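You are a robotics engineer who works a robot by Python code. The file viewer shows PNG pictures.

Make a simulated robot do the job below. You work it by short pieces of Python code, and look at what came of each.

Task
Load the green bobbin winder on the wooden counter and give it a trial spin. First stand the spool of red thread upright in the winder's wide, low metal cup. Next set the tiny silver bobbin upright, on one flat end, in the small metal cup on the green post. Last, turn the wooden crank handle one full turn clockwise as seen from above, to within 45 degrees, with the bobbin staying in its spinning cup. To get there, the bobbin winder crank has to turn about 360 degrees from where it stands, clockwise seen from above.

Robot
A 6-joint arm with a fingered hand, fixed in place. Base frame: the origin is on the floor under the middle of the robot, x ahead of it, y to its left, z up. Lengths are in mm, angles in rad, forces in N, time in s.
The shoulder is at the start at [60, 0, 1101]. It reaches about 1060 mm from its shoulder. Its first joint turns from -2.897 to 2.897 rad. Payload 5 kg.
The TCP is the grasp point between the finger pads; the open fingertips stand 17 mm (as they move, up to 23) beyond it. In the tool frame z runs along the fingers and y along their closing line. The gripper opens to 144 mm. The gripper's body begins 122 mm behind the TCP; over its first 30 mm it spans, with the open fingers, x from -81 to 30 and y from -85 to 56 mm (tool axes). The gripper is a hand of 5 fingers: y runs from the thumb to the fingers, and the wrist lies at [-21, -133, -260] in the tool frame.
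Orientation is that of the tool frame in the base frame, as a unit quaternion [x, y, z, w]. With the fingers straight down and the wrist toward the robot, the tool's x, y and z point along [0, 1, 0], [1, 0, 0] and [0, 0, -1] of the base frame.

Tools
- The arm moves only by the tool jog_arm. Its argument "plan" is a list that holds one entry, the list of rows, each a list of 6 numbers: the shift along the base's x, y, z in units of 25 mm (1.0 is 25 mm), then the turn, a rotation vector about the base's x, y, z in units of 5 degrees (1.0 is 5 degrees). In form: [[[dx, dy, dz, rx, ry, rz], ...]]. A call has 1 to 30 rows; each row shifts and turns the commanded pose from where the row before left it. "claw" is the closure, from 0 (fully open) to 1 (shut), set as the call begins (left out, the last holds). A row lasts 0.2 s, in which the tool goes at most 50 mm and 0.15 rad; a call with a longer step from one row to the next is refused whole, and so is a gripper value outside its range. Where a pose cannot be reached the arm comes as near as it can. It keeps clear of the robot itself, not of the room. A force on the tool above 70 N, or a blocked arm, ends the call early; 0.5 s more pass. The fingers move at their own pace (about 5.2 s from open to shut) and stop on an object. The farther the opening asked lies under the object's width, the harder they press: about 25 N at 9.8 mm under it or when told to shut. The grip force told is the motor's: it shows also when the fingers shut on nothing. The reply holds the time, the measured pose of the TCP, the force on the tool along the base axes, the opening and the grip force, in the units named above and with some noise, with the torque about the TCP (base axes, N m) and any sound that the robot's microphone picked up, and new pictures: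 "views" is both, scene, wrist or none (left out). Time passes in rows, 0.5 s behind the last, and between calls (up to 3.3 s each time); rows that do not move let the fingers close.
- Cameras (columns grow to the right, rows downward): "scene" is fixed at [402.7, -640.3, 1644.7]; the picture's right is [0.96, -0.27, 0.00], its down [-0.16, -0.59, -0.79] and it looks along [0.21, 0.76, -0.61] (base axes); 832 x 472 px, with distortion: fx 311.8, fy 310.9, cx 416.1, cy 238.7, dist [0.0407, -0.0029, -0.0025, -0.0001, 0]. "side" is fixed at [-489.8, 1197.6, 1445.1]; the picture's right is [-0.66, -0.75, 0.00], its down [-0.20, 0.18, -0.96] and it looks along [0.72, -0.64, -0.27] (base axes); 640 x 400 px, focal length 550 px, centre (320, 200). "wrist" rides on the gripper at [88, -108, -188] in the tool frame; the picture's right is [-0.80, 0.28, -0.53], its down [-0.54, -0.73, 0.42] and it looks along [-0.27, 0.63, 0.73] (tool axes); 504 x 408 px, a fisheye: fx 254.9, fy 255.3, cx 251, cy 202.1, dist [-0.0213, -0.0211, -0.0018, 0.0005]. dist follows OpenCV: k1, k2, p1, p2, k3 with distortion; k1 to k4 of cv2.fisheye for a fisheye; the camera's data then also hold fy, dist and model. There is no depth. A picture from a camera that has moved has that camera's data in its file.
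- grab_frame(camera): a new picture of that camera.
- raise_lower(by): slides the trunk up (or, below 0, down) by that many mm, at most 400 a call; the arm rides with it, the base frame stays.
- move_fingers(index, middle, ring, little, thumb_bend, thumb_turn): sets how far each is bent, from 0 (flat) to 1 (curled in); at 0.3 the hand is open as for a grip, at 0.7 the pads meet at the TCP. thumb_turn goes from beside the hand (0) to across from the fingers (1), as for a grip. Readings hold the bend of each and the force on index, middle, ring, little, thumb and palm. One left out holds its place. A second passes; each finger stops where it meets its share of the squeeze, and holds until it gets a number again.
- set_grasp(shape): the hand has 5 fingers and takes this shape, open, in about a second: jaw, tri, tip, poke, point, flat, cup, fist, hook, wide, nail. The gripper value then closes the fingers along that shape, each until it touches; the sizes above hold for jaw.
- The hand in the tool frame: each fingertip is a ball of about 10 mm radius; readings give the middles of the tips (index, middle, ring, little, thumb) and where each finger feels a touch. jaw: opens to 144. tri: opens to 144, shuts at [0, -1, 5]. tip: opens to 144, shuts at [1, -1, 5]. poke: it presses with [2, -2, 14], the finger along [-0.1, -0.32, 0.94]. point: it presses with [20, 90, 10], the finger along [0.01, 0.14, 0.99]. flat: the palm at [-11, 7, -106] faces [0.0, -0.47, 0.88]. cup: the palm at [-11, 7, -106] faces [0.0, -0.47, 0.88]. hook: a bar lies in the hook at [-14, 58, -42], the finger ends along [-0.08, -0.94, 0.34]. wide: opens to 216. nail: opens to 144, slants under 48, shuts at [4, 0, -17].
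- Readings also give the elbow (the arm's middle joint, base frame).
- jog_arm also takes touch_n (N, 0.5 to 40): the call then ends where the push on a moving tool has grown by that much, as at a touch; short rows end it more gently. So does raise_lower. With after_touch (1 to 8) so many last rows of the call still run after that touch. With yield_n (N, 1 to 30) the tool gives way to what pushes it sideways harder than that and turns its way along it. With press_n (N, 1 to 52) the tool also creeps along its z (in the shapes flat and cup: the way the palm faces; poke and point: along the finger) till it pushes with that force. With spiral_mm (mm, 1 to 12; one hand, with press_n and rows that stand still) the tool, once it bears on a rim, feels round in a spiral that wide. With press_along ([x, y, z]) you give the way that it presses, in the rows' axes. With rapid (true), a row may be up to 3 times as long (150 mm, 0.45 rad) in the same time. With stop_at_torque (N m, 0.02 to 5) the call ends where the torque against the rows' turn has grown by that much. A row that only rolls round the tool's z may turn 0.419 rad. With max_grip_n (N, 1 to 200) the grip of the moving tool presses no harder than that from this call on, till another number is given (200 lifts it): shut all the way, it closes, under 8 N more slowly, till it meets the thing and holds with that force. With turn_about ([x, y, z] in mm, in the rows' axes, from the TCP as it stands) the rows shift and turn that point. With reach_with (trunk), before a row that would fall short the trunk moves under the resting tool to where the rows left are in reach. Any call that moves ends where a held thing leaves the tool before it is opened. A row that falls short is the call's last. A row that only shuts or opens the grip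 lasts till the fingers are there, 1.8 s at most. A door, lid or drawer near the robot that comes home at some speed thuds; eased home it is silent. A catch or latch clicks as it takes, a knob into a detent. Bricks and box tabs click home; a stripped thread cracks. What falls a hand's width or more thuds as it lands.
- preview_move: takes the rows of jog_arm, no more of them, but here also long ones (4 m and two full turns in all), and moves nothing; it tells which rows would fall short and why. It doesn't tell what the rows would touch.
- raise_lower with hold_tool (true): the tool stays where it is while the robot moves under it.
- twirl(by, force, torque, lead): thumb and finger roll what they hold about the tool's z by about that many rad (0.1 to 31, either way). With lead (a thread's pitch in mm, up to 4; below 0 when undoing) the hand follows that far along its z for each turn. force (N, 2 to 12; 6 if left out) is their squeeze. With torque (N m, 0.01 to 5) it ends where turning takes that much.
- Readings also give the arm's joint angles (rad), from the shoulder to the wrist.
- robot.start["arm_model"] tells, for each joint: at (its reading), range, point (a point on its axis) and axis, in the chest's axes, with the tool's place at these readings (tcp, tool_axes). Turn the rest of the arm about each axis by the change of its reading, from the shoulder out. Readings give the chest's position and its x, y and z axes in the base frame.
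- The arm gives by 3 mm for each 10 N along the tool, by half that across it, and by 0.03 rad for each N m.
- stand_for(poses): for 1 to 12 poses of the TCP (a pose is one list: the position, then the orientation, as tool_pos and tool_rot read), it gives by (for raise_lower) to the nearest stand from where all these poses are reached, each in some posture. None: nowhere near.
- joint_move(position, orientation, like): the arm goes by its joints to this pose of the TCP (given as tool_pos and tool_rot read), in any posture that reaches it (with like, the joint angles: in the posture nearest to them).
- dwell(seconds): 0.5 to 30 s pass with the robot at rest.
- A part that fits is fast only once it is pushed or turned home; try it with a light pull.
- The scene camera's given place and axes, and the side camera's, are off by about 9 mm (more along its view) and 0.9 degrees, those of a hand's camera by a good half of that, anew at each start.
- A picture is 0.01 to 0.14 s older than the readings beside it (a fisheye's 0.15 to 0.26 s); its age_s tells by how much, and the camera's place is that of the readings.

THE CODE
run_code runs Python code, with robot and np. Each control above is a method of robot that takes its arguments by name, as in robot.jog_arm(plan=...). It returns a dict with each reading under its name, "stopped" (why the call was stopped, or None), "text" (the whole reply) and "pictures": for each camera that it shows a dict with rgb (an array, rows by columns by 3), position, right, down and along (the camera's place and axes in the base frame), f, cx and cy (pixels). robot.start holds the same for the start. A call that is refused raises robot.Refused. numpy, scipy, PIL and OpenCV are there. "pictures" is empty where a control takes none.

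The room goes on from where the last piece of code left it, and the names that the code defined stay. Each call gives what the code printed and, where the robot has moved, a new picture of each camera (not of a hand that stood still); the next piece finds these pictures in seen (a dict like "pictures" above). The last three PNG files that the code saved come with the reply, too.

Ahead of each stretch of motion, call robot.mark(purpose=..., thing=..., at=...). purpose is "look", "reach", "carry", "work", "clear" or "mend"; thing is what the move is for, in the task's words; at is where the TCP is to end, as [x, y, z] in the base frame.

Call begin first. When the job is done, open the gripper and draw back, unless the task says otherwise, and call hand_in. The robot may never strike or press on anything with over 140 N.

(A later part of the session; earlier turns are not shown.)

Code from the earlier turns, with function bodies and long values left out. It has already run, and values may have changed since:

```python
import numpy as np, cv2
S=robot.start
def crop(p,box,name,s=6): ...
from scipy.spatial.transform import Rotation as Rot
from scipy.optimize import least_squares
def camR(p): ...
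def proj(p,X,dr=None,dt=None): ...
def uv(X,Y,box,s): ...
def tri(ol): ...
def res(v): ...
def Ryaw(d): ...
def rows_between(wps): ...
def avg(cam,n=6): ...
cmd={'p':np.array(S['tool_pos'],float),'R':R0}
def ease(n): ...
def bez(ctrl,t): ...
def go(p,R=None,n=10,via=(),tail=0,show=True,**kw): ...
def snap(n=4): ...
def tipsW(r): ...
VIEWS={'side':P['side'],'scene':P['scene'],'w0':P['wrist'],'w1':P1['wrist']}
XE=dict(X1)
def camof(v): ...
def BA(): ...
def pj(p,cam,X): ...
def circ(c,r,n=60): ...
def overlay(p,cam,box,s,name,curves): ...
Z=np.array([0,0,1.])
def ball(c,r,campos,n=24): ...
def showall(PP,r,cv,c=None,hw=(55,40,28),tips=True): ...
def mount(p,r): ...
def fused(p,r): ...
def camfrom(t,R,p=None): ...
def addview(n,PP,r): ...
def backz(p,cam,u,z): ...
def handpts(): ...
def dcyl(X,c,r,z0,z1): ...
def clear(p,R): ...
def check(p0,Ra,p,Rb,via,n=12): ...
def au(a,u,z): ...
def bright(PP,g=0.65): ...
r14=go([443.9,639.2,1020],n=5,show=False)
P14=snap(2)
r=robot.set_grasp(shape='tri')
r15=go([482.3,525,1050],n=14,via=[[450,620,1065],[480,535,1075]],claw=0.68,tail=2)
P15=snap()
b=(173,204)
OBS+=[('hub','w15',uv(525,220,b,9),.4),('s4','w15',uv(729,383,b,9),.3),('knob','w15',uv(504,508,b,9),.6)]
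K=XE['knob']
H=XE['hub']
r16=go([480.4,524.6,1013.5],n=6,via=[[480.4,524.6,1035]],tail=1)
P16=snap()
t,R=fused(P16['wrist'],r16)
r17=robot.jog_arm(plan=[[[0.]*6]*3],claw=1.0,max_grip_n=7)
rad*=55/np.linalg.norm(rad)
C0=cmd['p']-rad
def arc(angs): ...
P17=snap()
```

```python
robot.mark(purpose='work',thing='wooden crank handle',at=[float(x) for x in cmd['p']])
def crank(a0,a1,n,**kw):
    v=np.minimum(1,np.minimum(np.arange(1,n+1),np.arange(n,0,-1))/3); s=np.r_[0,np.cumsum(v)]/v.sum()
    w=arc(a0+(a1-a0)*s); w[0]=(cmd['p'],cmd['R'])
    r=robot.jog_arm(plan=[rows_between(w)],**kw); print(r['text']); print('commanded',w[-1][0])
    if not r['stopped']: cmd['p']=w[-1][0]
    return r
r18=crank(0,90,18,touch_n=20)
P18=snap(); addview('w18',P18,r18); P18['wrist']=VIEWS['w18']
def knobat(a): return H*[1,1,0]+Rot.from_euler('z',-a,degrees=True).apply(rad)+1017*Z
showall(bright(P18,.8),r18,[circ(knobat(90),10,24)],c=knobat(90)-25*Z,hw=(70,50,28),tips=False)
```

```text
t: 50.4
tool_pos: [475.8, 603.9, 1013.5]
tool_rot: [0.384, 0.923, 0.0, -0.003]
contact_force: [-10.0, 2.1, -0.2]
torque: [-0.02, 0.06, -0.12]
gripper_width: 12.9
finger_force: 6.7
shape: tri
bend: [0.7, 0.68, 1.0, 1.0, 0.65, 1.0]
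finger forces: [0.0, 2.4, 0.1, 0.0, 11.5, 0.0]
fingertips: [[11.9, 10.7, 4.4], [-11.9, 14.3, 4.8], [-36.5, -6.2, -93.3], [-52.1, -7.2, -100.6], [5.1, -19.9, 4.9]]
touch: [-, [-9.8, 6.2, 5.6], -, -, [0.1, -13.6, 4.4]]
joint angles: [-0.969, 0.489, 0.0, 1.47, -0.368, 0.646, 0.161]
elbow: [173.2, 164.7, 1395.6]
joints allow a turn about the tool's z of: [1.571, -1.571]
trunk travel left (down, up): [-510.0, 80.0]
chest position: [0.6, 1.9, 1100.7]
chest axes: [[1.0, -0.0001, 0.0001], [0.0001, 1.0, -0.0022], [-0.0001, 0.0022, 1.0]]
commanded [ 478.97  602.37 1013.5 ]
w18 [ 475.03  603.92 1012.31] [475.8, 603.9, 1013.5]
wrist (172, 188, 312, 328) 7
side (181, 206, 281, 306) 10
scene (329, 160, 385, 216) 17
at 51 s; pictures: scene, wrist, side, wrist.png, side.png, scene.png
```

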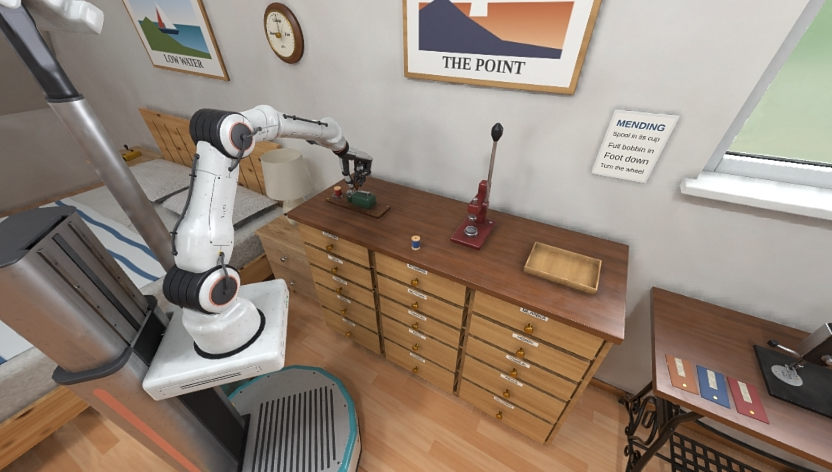

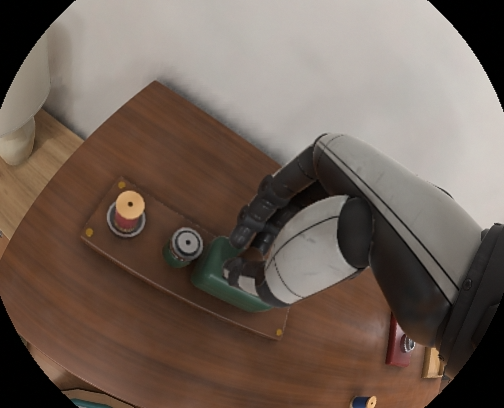

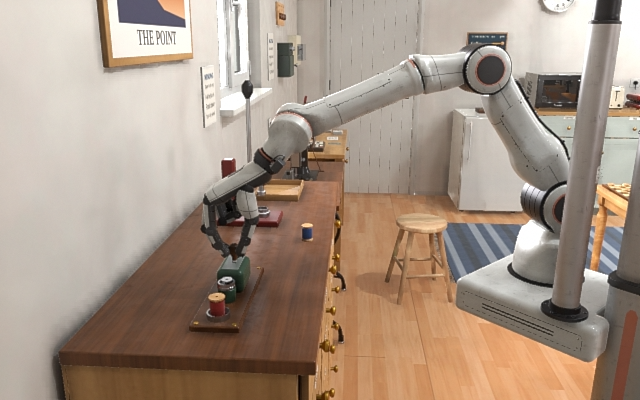

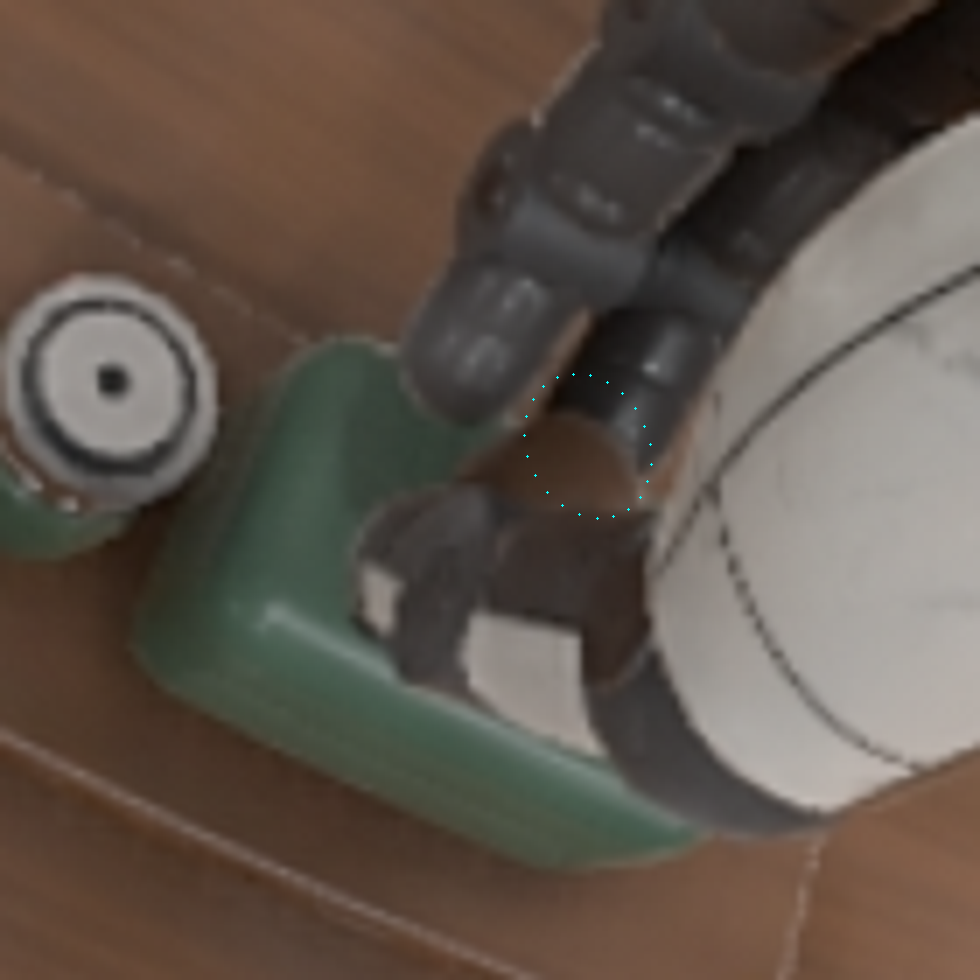

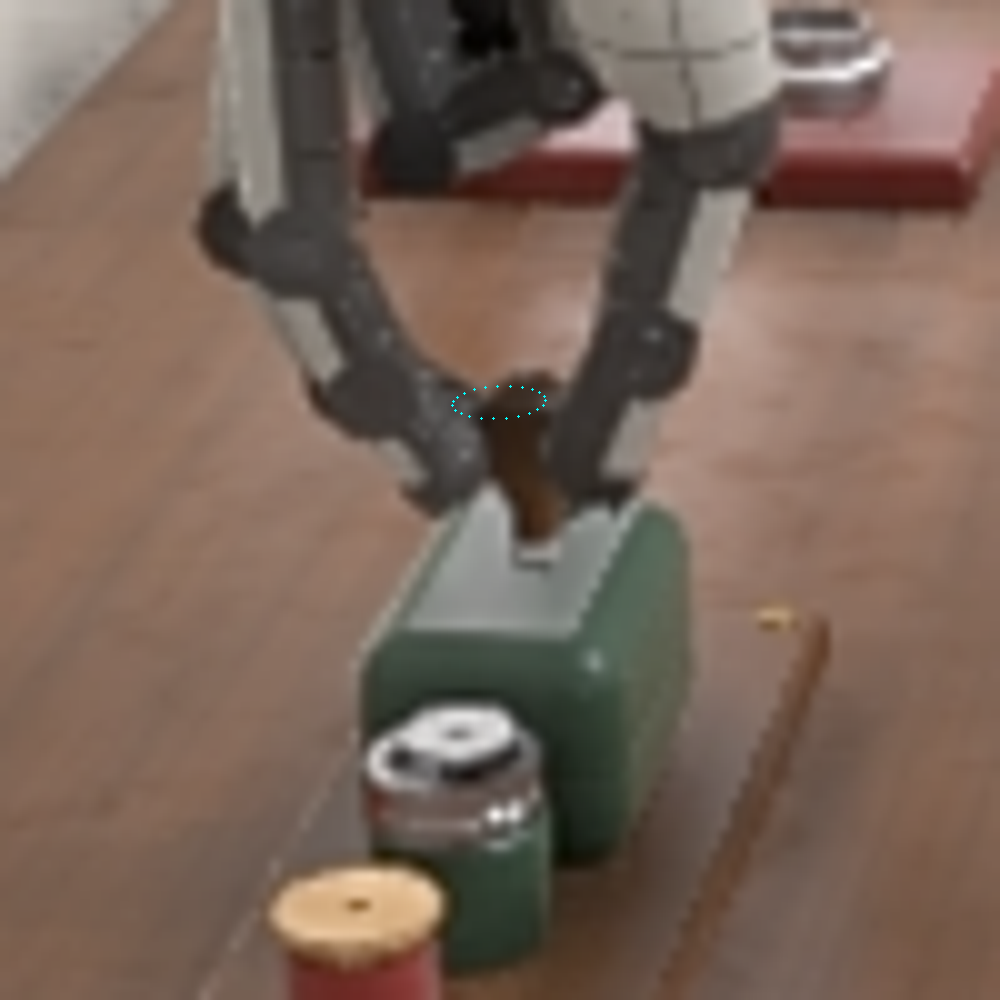

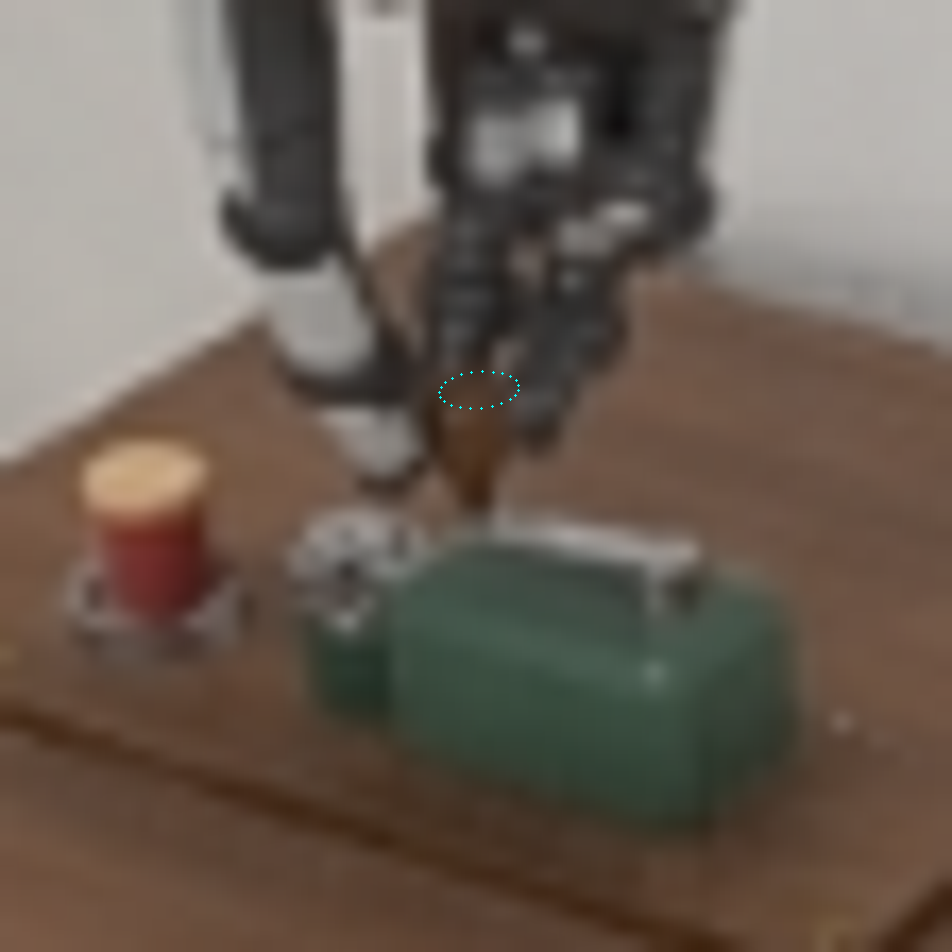

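```python
kt=np.array([-4.7,0.3,0])
def yawat(a):
    s=np.clip((a-165)/(365-165),0,1); return 45-60*(s*s*(2-s))
def arc(angs):
    out=[]
    for a in angs:
        R=Ryaw(yawat(a)); k=H*[1,1,0]+Rot.from_euler('z',-a,degrees=True).apply(rad*54/55)
        out.append((k-R.apply(kt)+1013*Z,R))
    return out
aa=np.linspace(90,365,29); w=arc(aa); print(w[0][0],cmd['p']); w[0]=(cmd['p'],cmd['R'])
print([(round(a),round(a-45+yawat(a))) for a in aa[::2]])
print(robot.preview_move(plan=[rows_between(w)])['text'])
# joint path from the arm model
am=S['arm_model']; q0=np.array(am['at']); pts_=np.array(am['point']); ax_=np.array(am['axis'])
def fk(q):
    p=np.array(am['tcp'],float); R=Rot.from_matrix(np.array(am['tool_axes']).T)
    for i in range(6,-1,-1):
        d=Rot.from_rotvec(ax_[i]*(q[i]-q0[i])); p=d.apply(p-pts_[i])+pts_[i]; R=d*R
    return p+np.array(r18['chest position']),R
q=np.array(r18['joint angles'])
for a,(p,R) in list(zip(aa,w))[::2]:
    qq=q.copy()
    q=least_squares(lambda x:np.r_[fk(x)[0]-p,300*(fk(x)[1]*R.inv()).as_rotvec(),0.01*(x-qq)],q).x; print(round(a),q)
```

```text
[ 477.8   604.07 1013.  ] [ 478.97  602.37 1013.5 ]
[(90, 90), (110, 110), (129, 129), (149, 149), (169, 169), (188, 187), (208, 203), (228, 218), (247, 231), (267, 244), (286, 256), (306, 267), (326, 279), (345, 292), (365, 305)]
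every row is in reach
fingertips at the last pose, as now bent (base frame): [[494.0, 540.0, 1009.0], [491.0, 516.0, 1008.0], [465.0, 498.0, 1106.0], [460.0, 483.0, 1113.0], [462.0, 541.0, 1009.0]]
90 [-0.97  0.5   0.    1.46 -0.38  0.64  0.16]
110 [-0.96  0.55  0.    1.38 -0.37  0.67  0.13]
129 [-0.94  0.59  0.    1.31 -0.35  0.7   0.09]
149 [-0.92  0.63  0.    1.26 -0.33  0.71  0.04]
169 [-0.89  0.64  0.    1.24 -0.3   0.72 -0.01]
188 [-0.87  0.64 -0.    1.24 -0.3   0.72 -0.  ]
208 [-0.85  0.62 -0.    1.28 -0.35  0.71  0.07]
228 [-0.85  0.58 -0.    1.33 -0.44  0.71  0.22]
247 [-0.86  0.54 -0.    1.39 -0.56  0.72  0.4 ]
267 [-0.88  0.51 -0.    1.45 -0.69  0.77  0.61]
286 [-0.91  0.48 -0.    1.49 -0.82  0.85  0.81]
306 [-0.96  0.47 -0.    1.51 -0.92  0.96  0.97]
326 [-1.    0.47 -0.    1.5  -0.99  1.09  1.1 ]
345 [-1.05  0.5  -0.    1.46 -1.05  1.23  1.19]
365 [-1.09  0.55 -0.    1.38 -1.08  1.36  1.24]
at 51 s; pictures: scene, wrist, side
```

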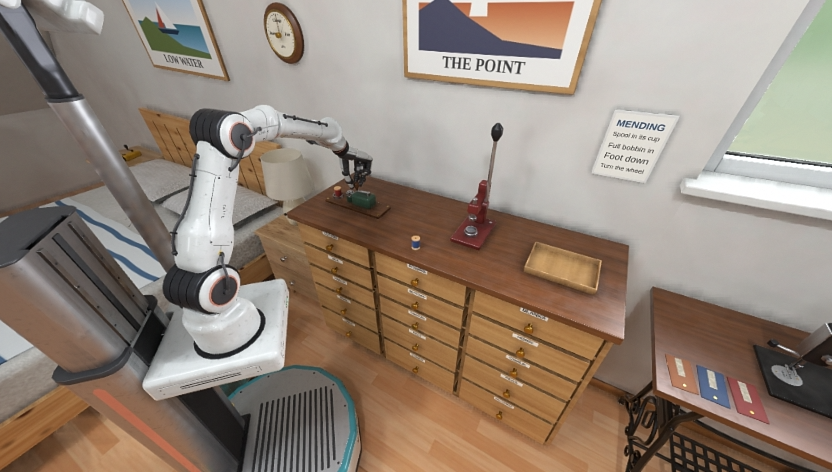

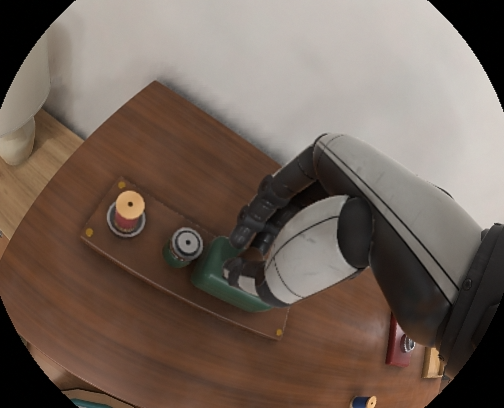

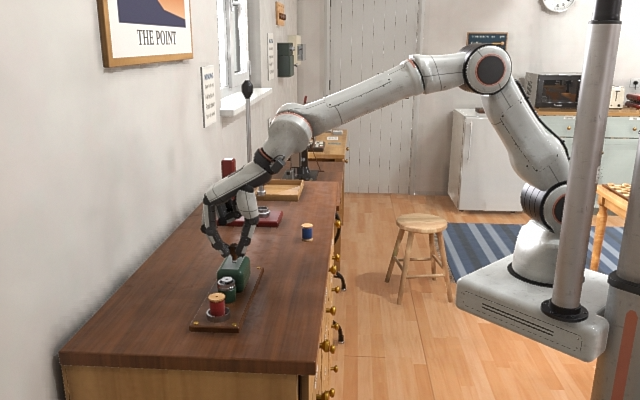

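```python
robot.mark(purpose='work',thing='wooden crank handle',at=[float(x) for x in w[-1][0]])
r19=robot.move_fingers(index=0.705,middle=0.635,thumb_bend=0.66); print(r19['text'])
P19=snap(); addview('w19',P19,r19); P19['wrist']=VIEWS['w19']
showall(bright(P19,.8),r19,[circ(knobat(85),10,24)],c=knobat(90)-25*Z,hw=(70,50,28),tips=False)
```

```text
t: 51.7
tool_pos: [478.3, 601.9, 1015.1]
tool_rot: [0.383, 0.924, -0.001, -0.002]
contact_force: [-3.5, 1.0, 1.0]
mean force: [-5.28, 1.97, 1.05]
torque: [0.04, -0.01, -0.03]
gripper_width: 18.2
finger_force: 2.7
shape: fingers
bend: [0.7, 0.64, 1.0, 1.0, 0.66, 0.99]
finger forces: [1.9, 0.0, 0.0, 0.0, 3.3, 0.0]
fingertips: [[9.0, 9.4, 5.9], [-11.1, 19.9, 5.8], [-36.5, -6.2, -93.3], [-50.9, -7.7, -99.3], [6.3, -23.1, 5.6]]
touch: [[3.7, 3.8, 6.5], -, -, -, [2.0, -15.9, 5.5]]
joint angles: [-0.965, 0.489, 0.0, 1.47, -0.363, 0.642, 0.15]
elbow: [173.2, 164.7, 1395.6]
trunk travel left (down, up): [-510.0, 80.0]
chest position: [1.1, 1.7, 1100.7]
chest axes: [[1.0, 0.0, -0.0004], [0.0, 1.0, -0.0021], [0.0004, 0.0021, 1.0]]
w19 [ 477.98  601.98 1014.33] [478.3, 601.9, 1015.1]
wrist (168, 187, 308, 327) 7
side (181, 206, 281, 306) 10
scene (329, 160, 385, 216) 17
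at 52 s; pictures: scene, wrist, side, wrist.png, side.png, scene.png
```

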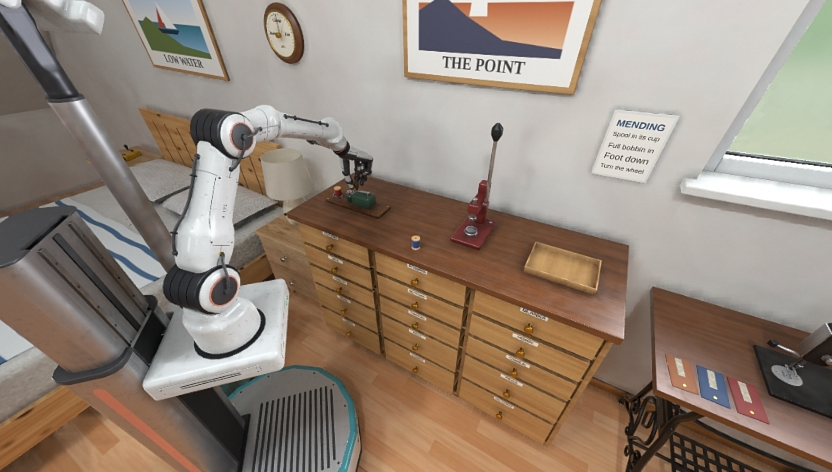

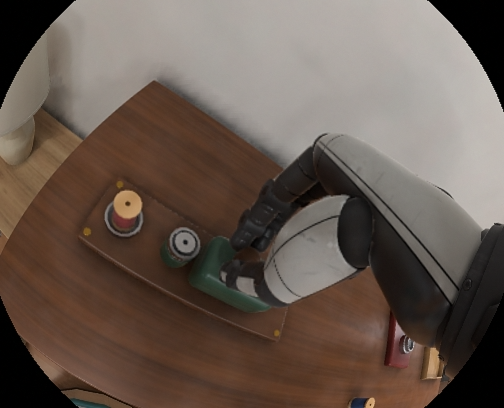

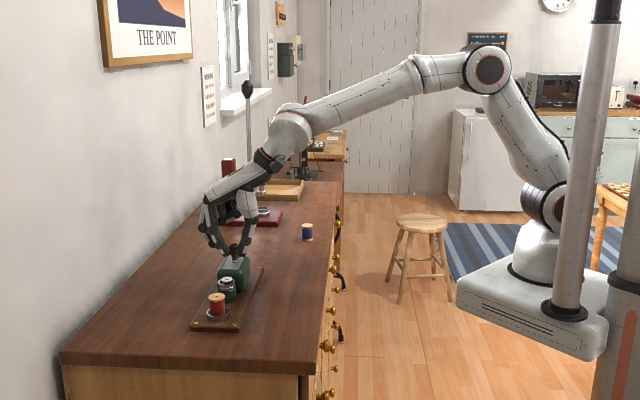

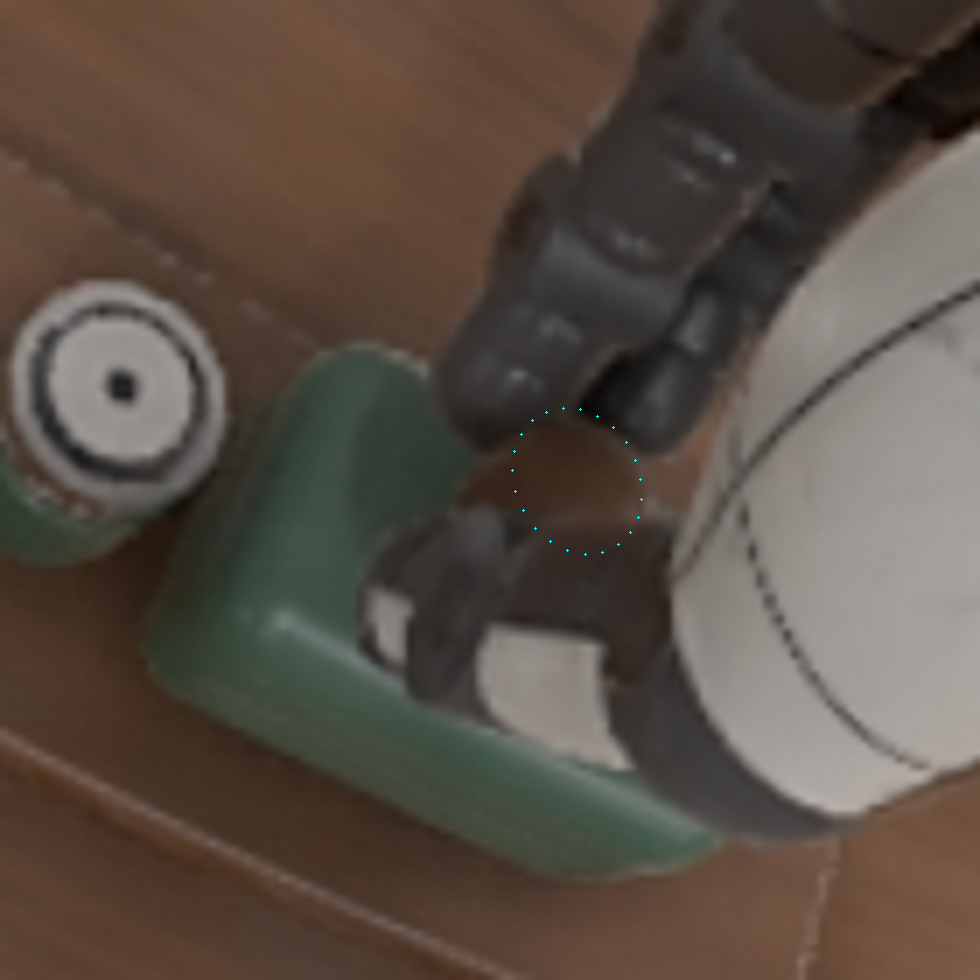

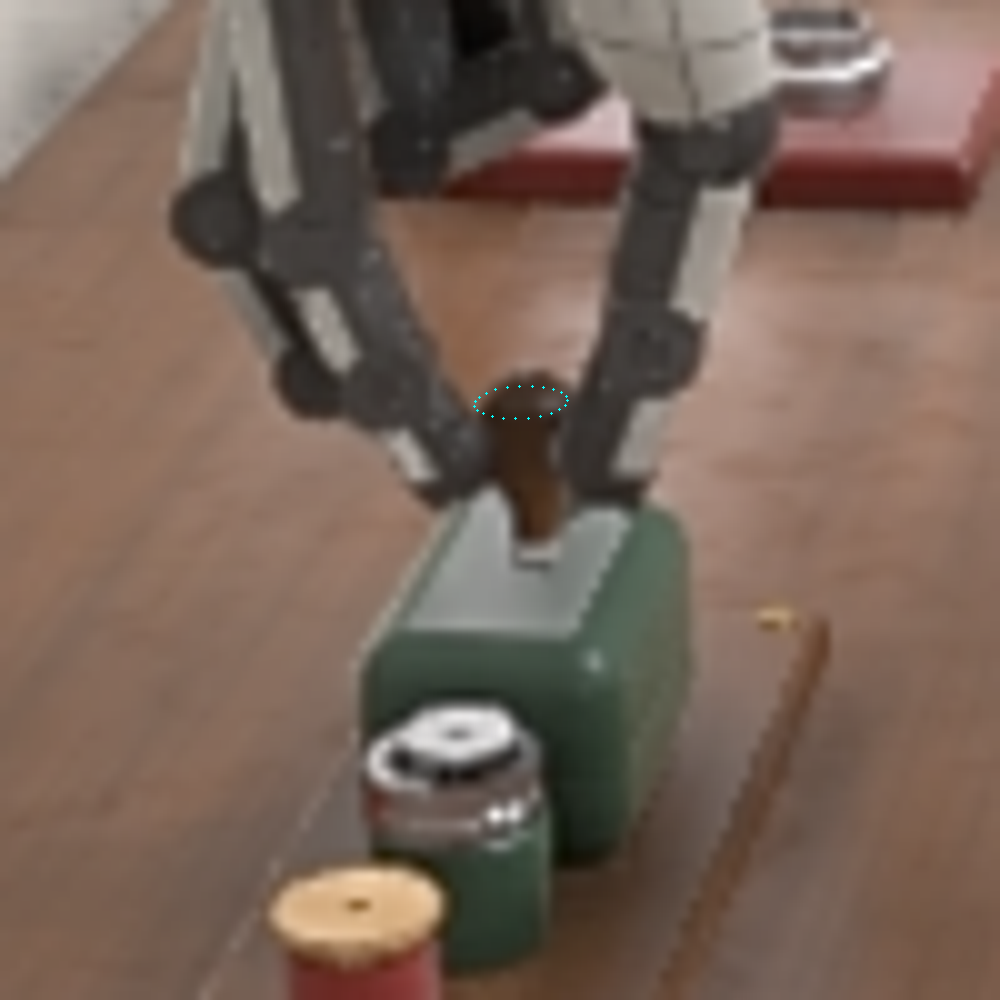

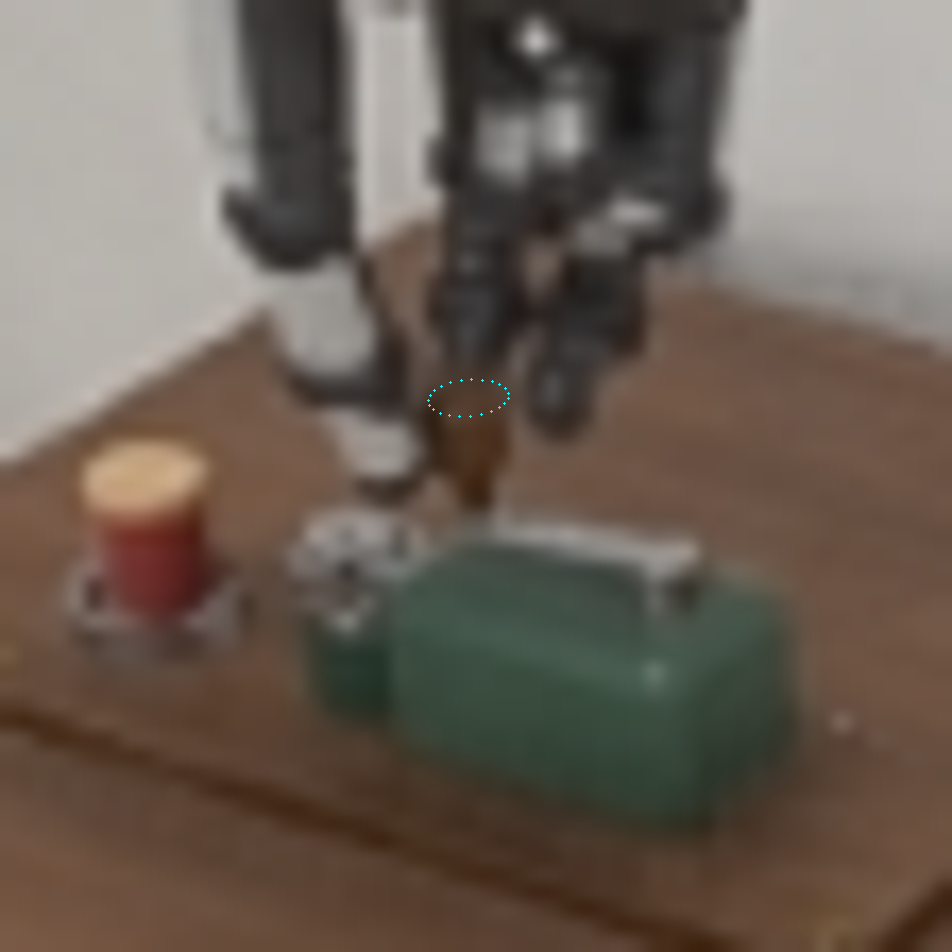

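```python
kt=np.array([-6.3,-3.5,0])
print(arc([87])[0][0],cmd['p'])
def crank(a0,a1,n,**kw):
    v=np.minimum(1,np.minimum(np.arange(1,n+1),np.arange(n,0,-1))/3); s=np.r_[0,np.cumsum(v)]/v.sum()
    w=arc(a0+(a1-a0)*s); w[0]=(cmd['p'],cmd['R'])
    r=robot.jog_arm(plan=[rows_between(w)],**kw); print(r['text']); print('commanded',w[-1][0])
    if not r['stopped']: cmd['p'],cmd['R']=w[-1]
    return r
r20=crank(87,215,24,touch_n=15,max_grip_n=15)
P20=snap(); addview('w20',P20,r20); P20['wrist']=VIEWS['w20']
showall(bright(P20,.8),r20,[circ(knobat(215),10,24)],c=H,hw=(100,60,28),tips=False)
```

```text
[ 477.45  605.81 1013.  ] [ 478.97  602.37 1013.5 ]
t: 52.7
tool_pos: [486.9, 611.8, 1012.7]
tool_rot: [0.383, 0.924, -0.002, -0.001]
contact_force: [-2.6, 0.7, 2.2]
torque: [-0.02, 0.04, -0.05]
gripper_width: 17.5
finger_force: 0.7
shape: fingers
bend: [0.69, 0.63, 1.0, 1.0, 0.66, 0.99]
finger forces: [0.1, 0.0, 0.1, 0.0, 2.7, 0.0]
fingertips: [[7.4, 11.0, 5.8], [-11.2, 22.6, 5.8], [-36.5, -6.2, -93.3], [-50.9, -7.7, -99.3], [6.8, -22.2, 6.4]]
touch: [-, -, -, -, [1.6, -13.4, 6.1]]
joint angles: [-0.965, 0.527, 0.0, 1.412, -0.365, 0.665, 0.138]
elbow: [182.0, 172.2, 1388.7]
joints allow a turn about the tool's z of: [1.396, -1.396]
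trunk travel left (down, up): [-510.0, 80.0]
chest position: [1.0, 2.0, 1099.8]
chest axes: [[1.0, 0.0, -0.0005], [0.0, 1.0, -0.002], [0.0005, 0.002, 1.0]]
stopped in row 4: the held thing left the tool; the commanded pose is now the measured one
commanded [ 572.04  580.95 1013.  ]
w20 [ 485.89  612.3  1013.16] [486.9, 611.8, 1012.7]
wrist (175, 191, 375, 391) 5
side (176, 190, 296, 310) 8
scene (340, 164, 396, 220) 17
at 53 s; pictures: scene, wrist, side, wrist.png, side.png, scene.png
```

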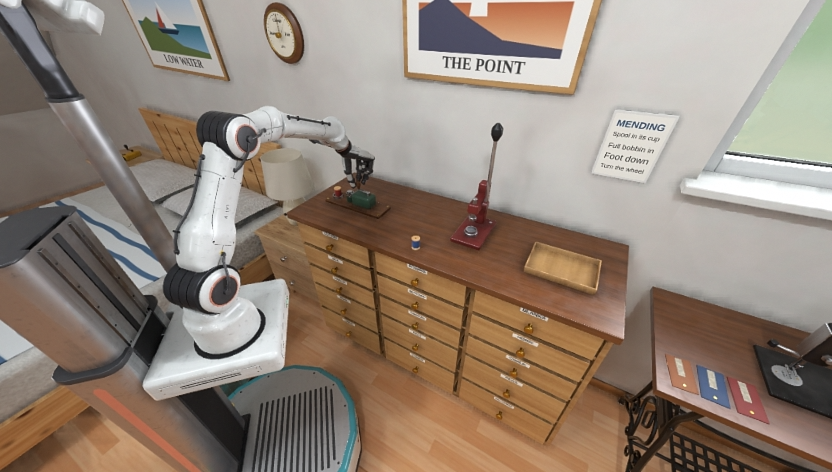

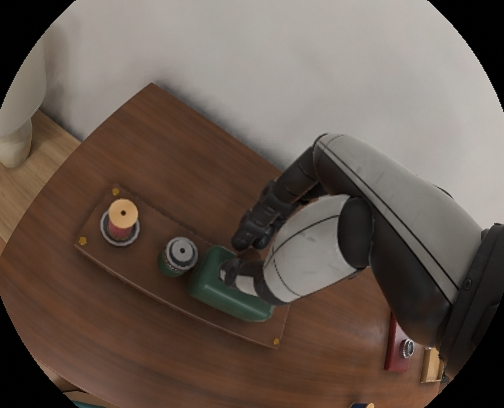

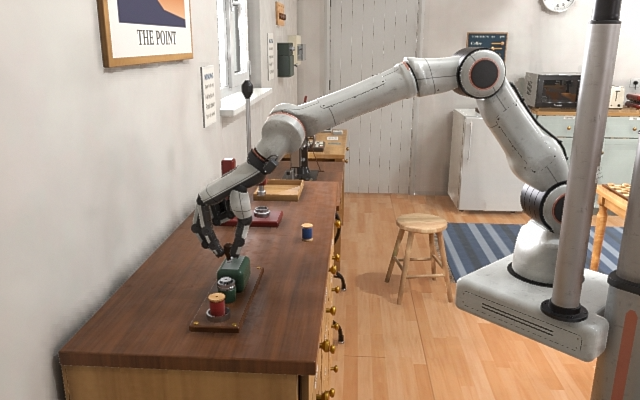

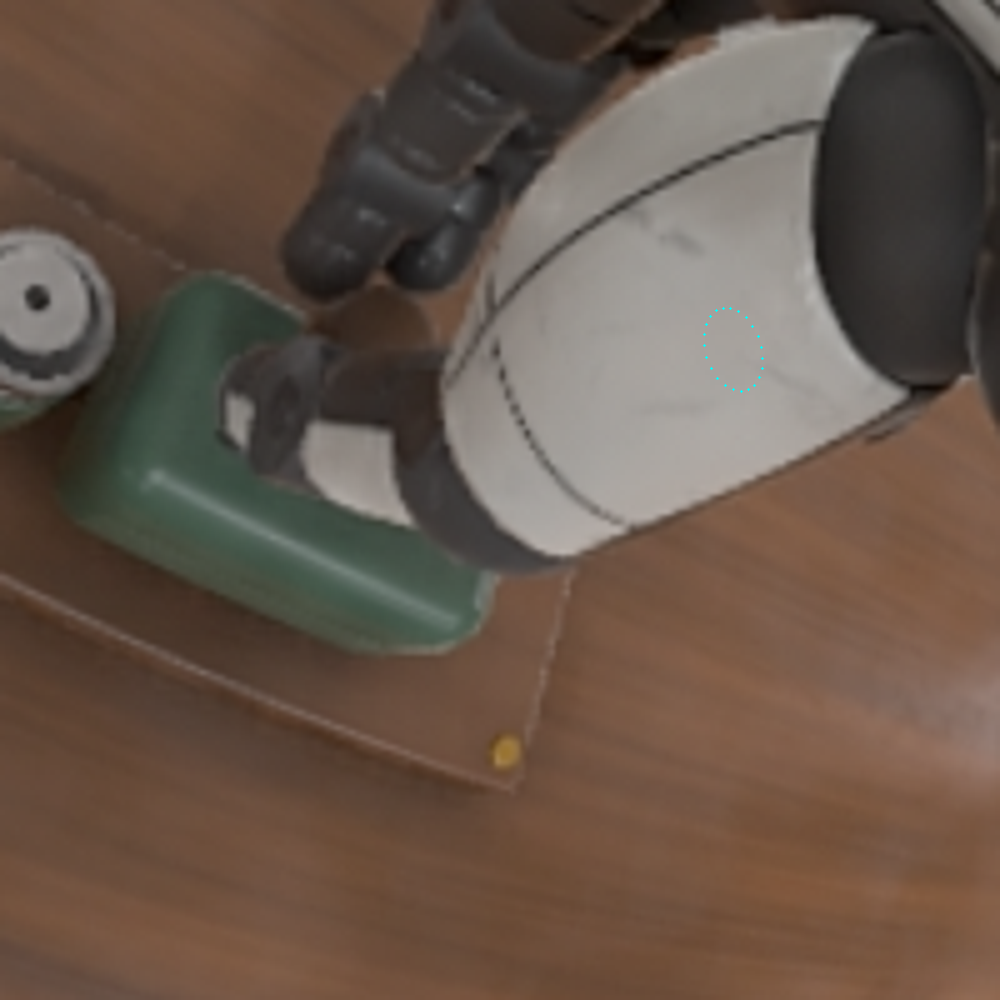

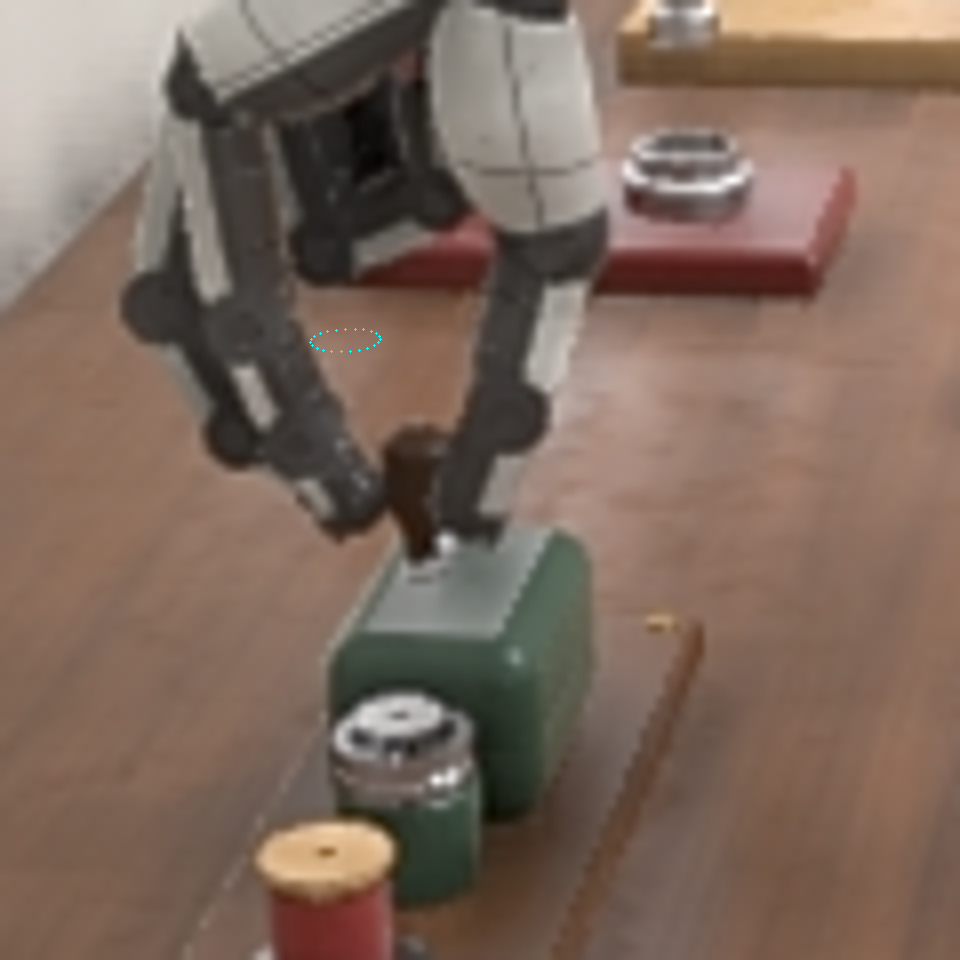

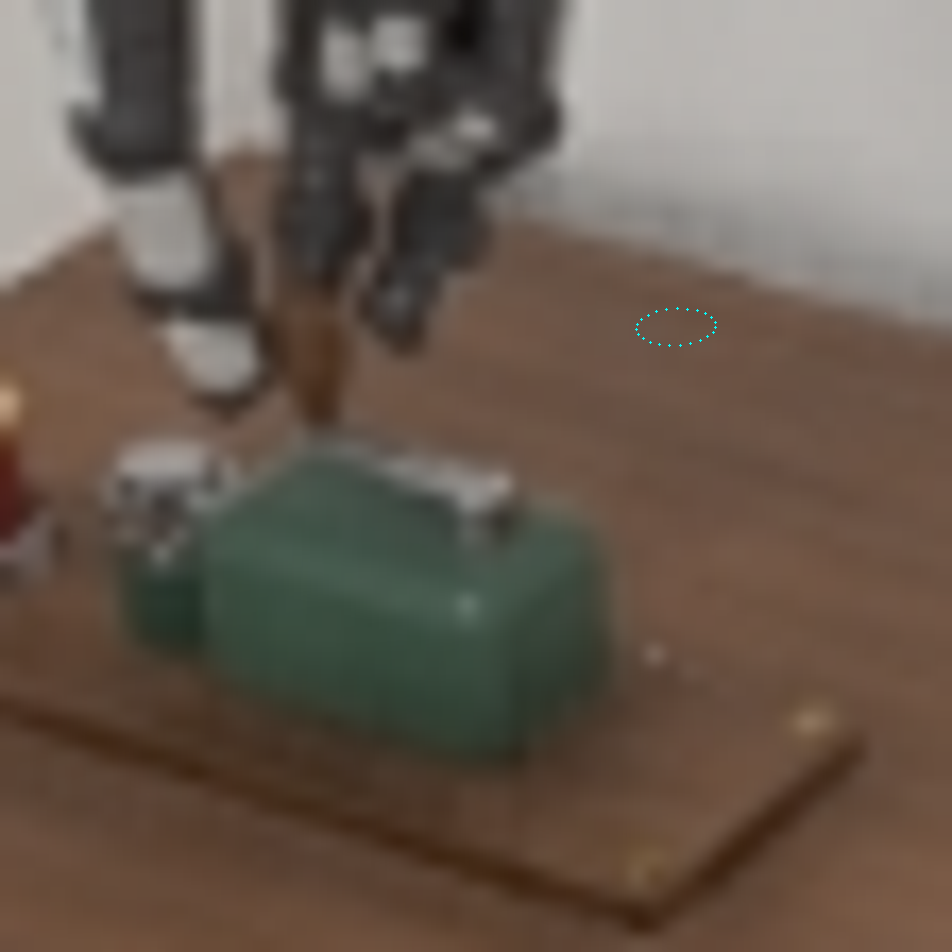

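```python
t,R=fused(P20['wrist'],r20); cmd['p']=np.array([486.4,612.0,1013.0]); cmd['R']=Rot.from_quat(r20['tool_rot'])
END=363
def yawat(a):
    s=np.clip((a-150)/(END-150),0,1); return 45-75*(s*s*(2-s))
def ktat(a):
    rel=a-45+yawat(a); s=np.clip((rel-195)/55,0,1); s=s*s*(3-2*s)
    return (1-s)*np.array([-3.7,-5.3,0])+s*np.array([-10.0,3.3,0])
def arc(angs):
    out=[]
    for a in angs:
        R=Ryaw(yawat(a)); k=H*[1,1,0]+Rot.from_euler('z',-a,degrees=True).apply(rad*54.3/55)
        out.append((k-R.apply(ktat(a))+1013.5*Z,R))
    return out
w=arc(np.linspace(96.5,END,31)); print(w[0][0],cmd['p']); w[0]=(cmd['p'],cmd['R'])
pv=robot.preview_move(plan=[rows_between(w)]); print(pv['text'])
assert 'every row is in reach' in pv['text']
robot.mark(purpose='work',thing='wooden crank handle',at=[float(x) for x in w[-1][0]])
r21=crank(96.5,END,30,touch_n=15)
P21=snap(); addview('w21',P21,r21); P21['wrist']=VIEWS['w21']
showall(bright(P21,.8),r21,[circ(knobat(360),10,24)],c=H,hw=(100,60,28),tips=False)
```

```text
[ 486.77  611.72 1013.5 ] [ 486.4  612.  1013. ]
every row is in reach
fingertips at the last pose, as now bent (base frame): [[494.0, 538.0, 1008.0], [496.0, 515.0, 1009.0], [458.0, 508.0, 1107.0], [450.0, 496.0, 1114.0], [466.0, 553.0, 1008.0]]
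t: 63.1
tool_pos: [498.0, 519.8, 1016.3]
tool_rot: [0.848, 0.529, 0.006, 0.005]
contact_force: [0.8, -6.3, 2.6]
torque: [-0.03, -0.09, -0.24]
gripper_width: 64.7
finger_force: 7.3
shape: fingers
bend: [0.4, 0.64, 1.0, 1.0, 0.65, 0.98]
finger forces: [6.0, 7.2, 0.0, 0.1, 0.1, 0.1]
fingertips: [[10.4, 57.5, 10.8], [-12.1, 20.7, 5.2], [-36.5, -6.2, -93.3], [-50.9, -7.7, -99.3], [8.8, -23.3, 4.8]]
touch: [[10.3, 46.8, -2.2], [-3.1, 37.5, -3.4], -, -, -]
joint angles: [-1.07, 0.607, 0.0, 1.286, -1.138, 1.529, 1.299]
elbow: [171.9, 208.7, 1367.8]
joints allow a turn about the tool's z of: [0.698, -1.222]
trunk travel left (down, up): [-510.0, 80.0]
chest position: [0.8, 1.4, 1101.2]
chest axes: [[1.0, 0.0007, -0.0006], [-0.0007, 1.0, -0.0014], [0.0005, 0.0014, 1.0]]
stopped in row 29: the force on the tool changed by as much as was asked; the commanded pose now lies on the row's line, as far along as the tool got
commanded [ 482.68  536.73 1013.5 ]
w21 [ 498.05  520.18 1015.91] [498.0, 519.8, 1016.3]
wrist (91, 136, 291, 336) 5
side (176, 190, 296, 310) 8
scene (340, 164, 396, 220) 17
at 63 s; pictures: scene, wrist, side, wrist.png, side.png, scene.png
```

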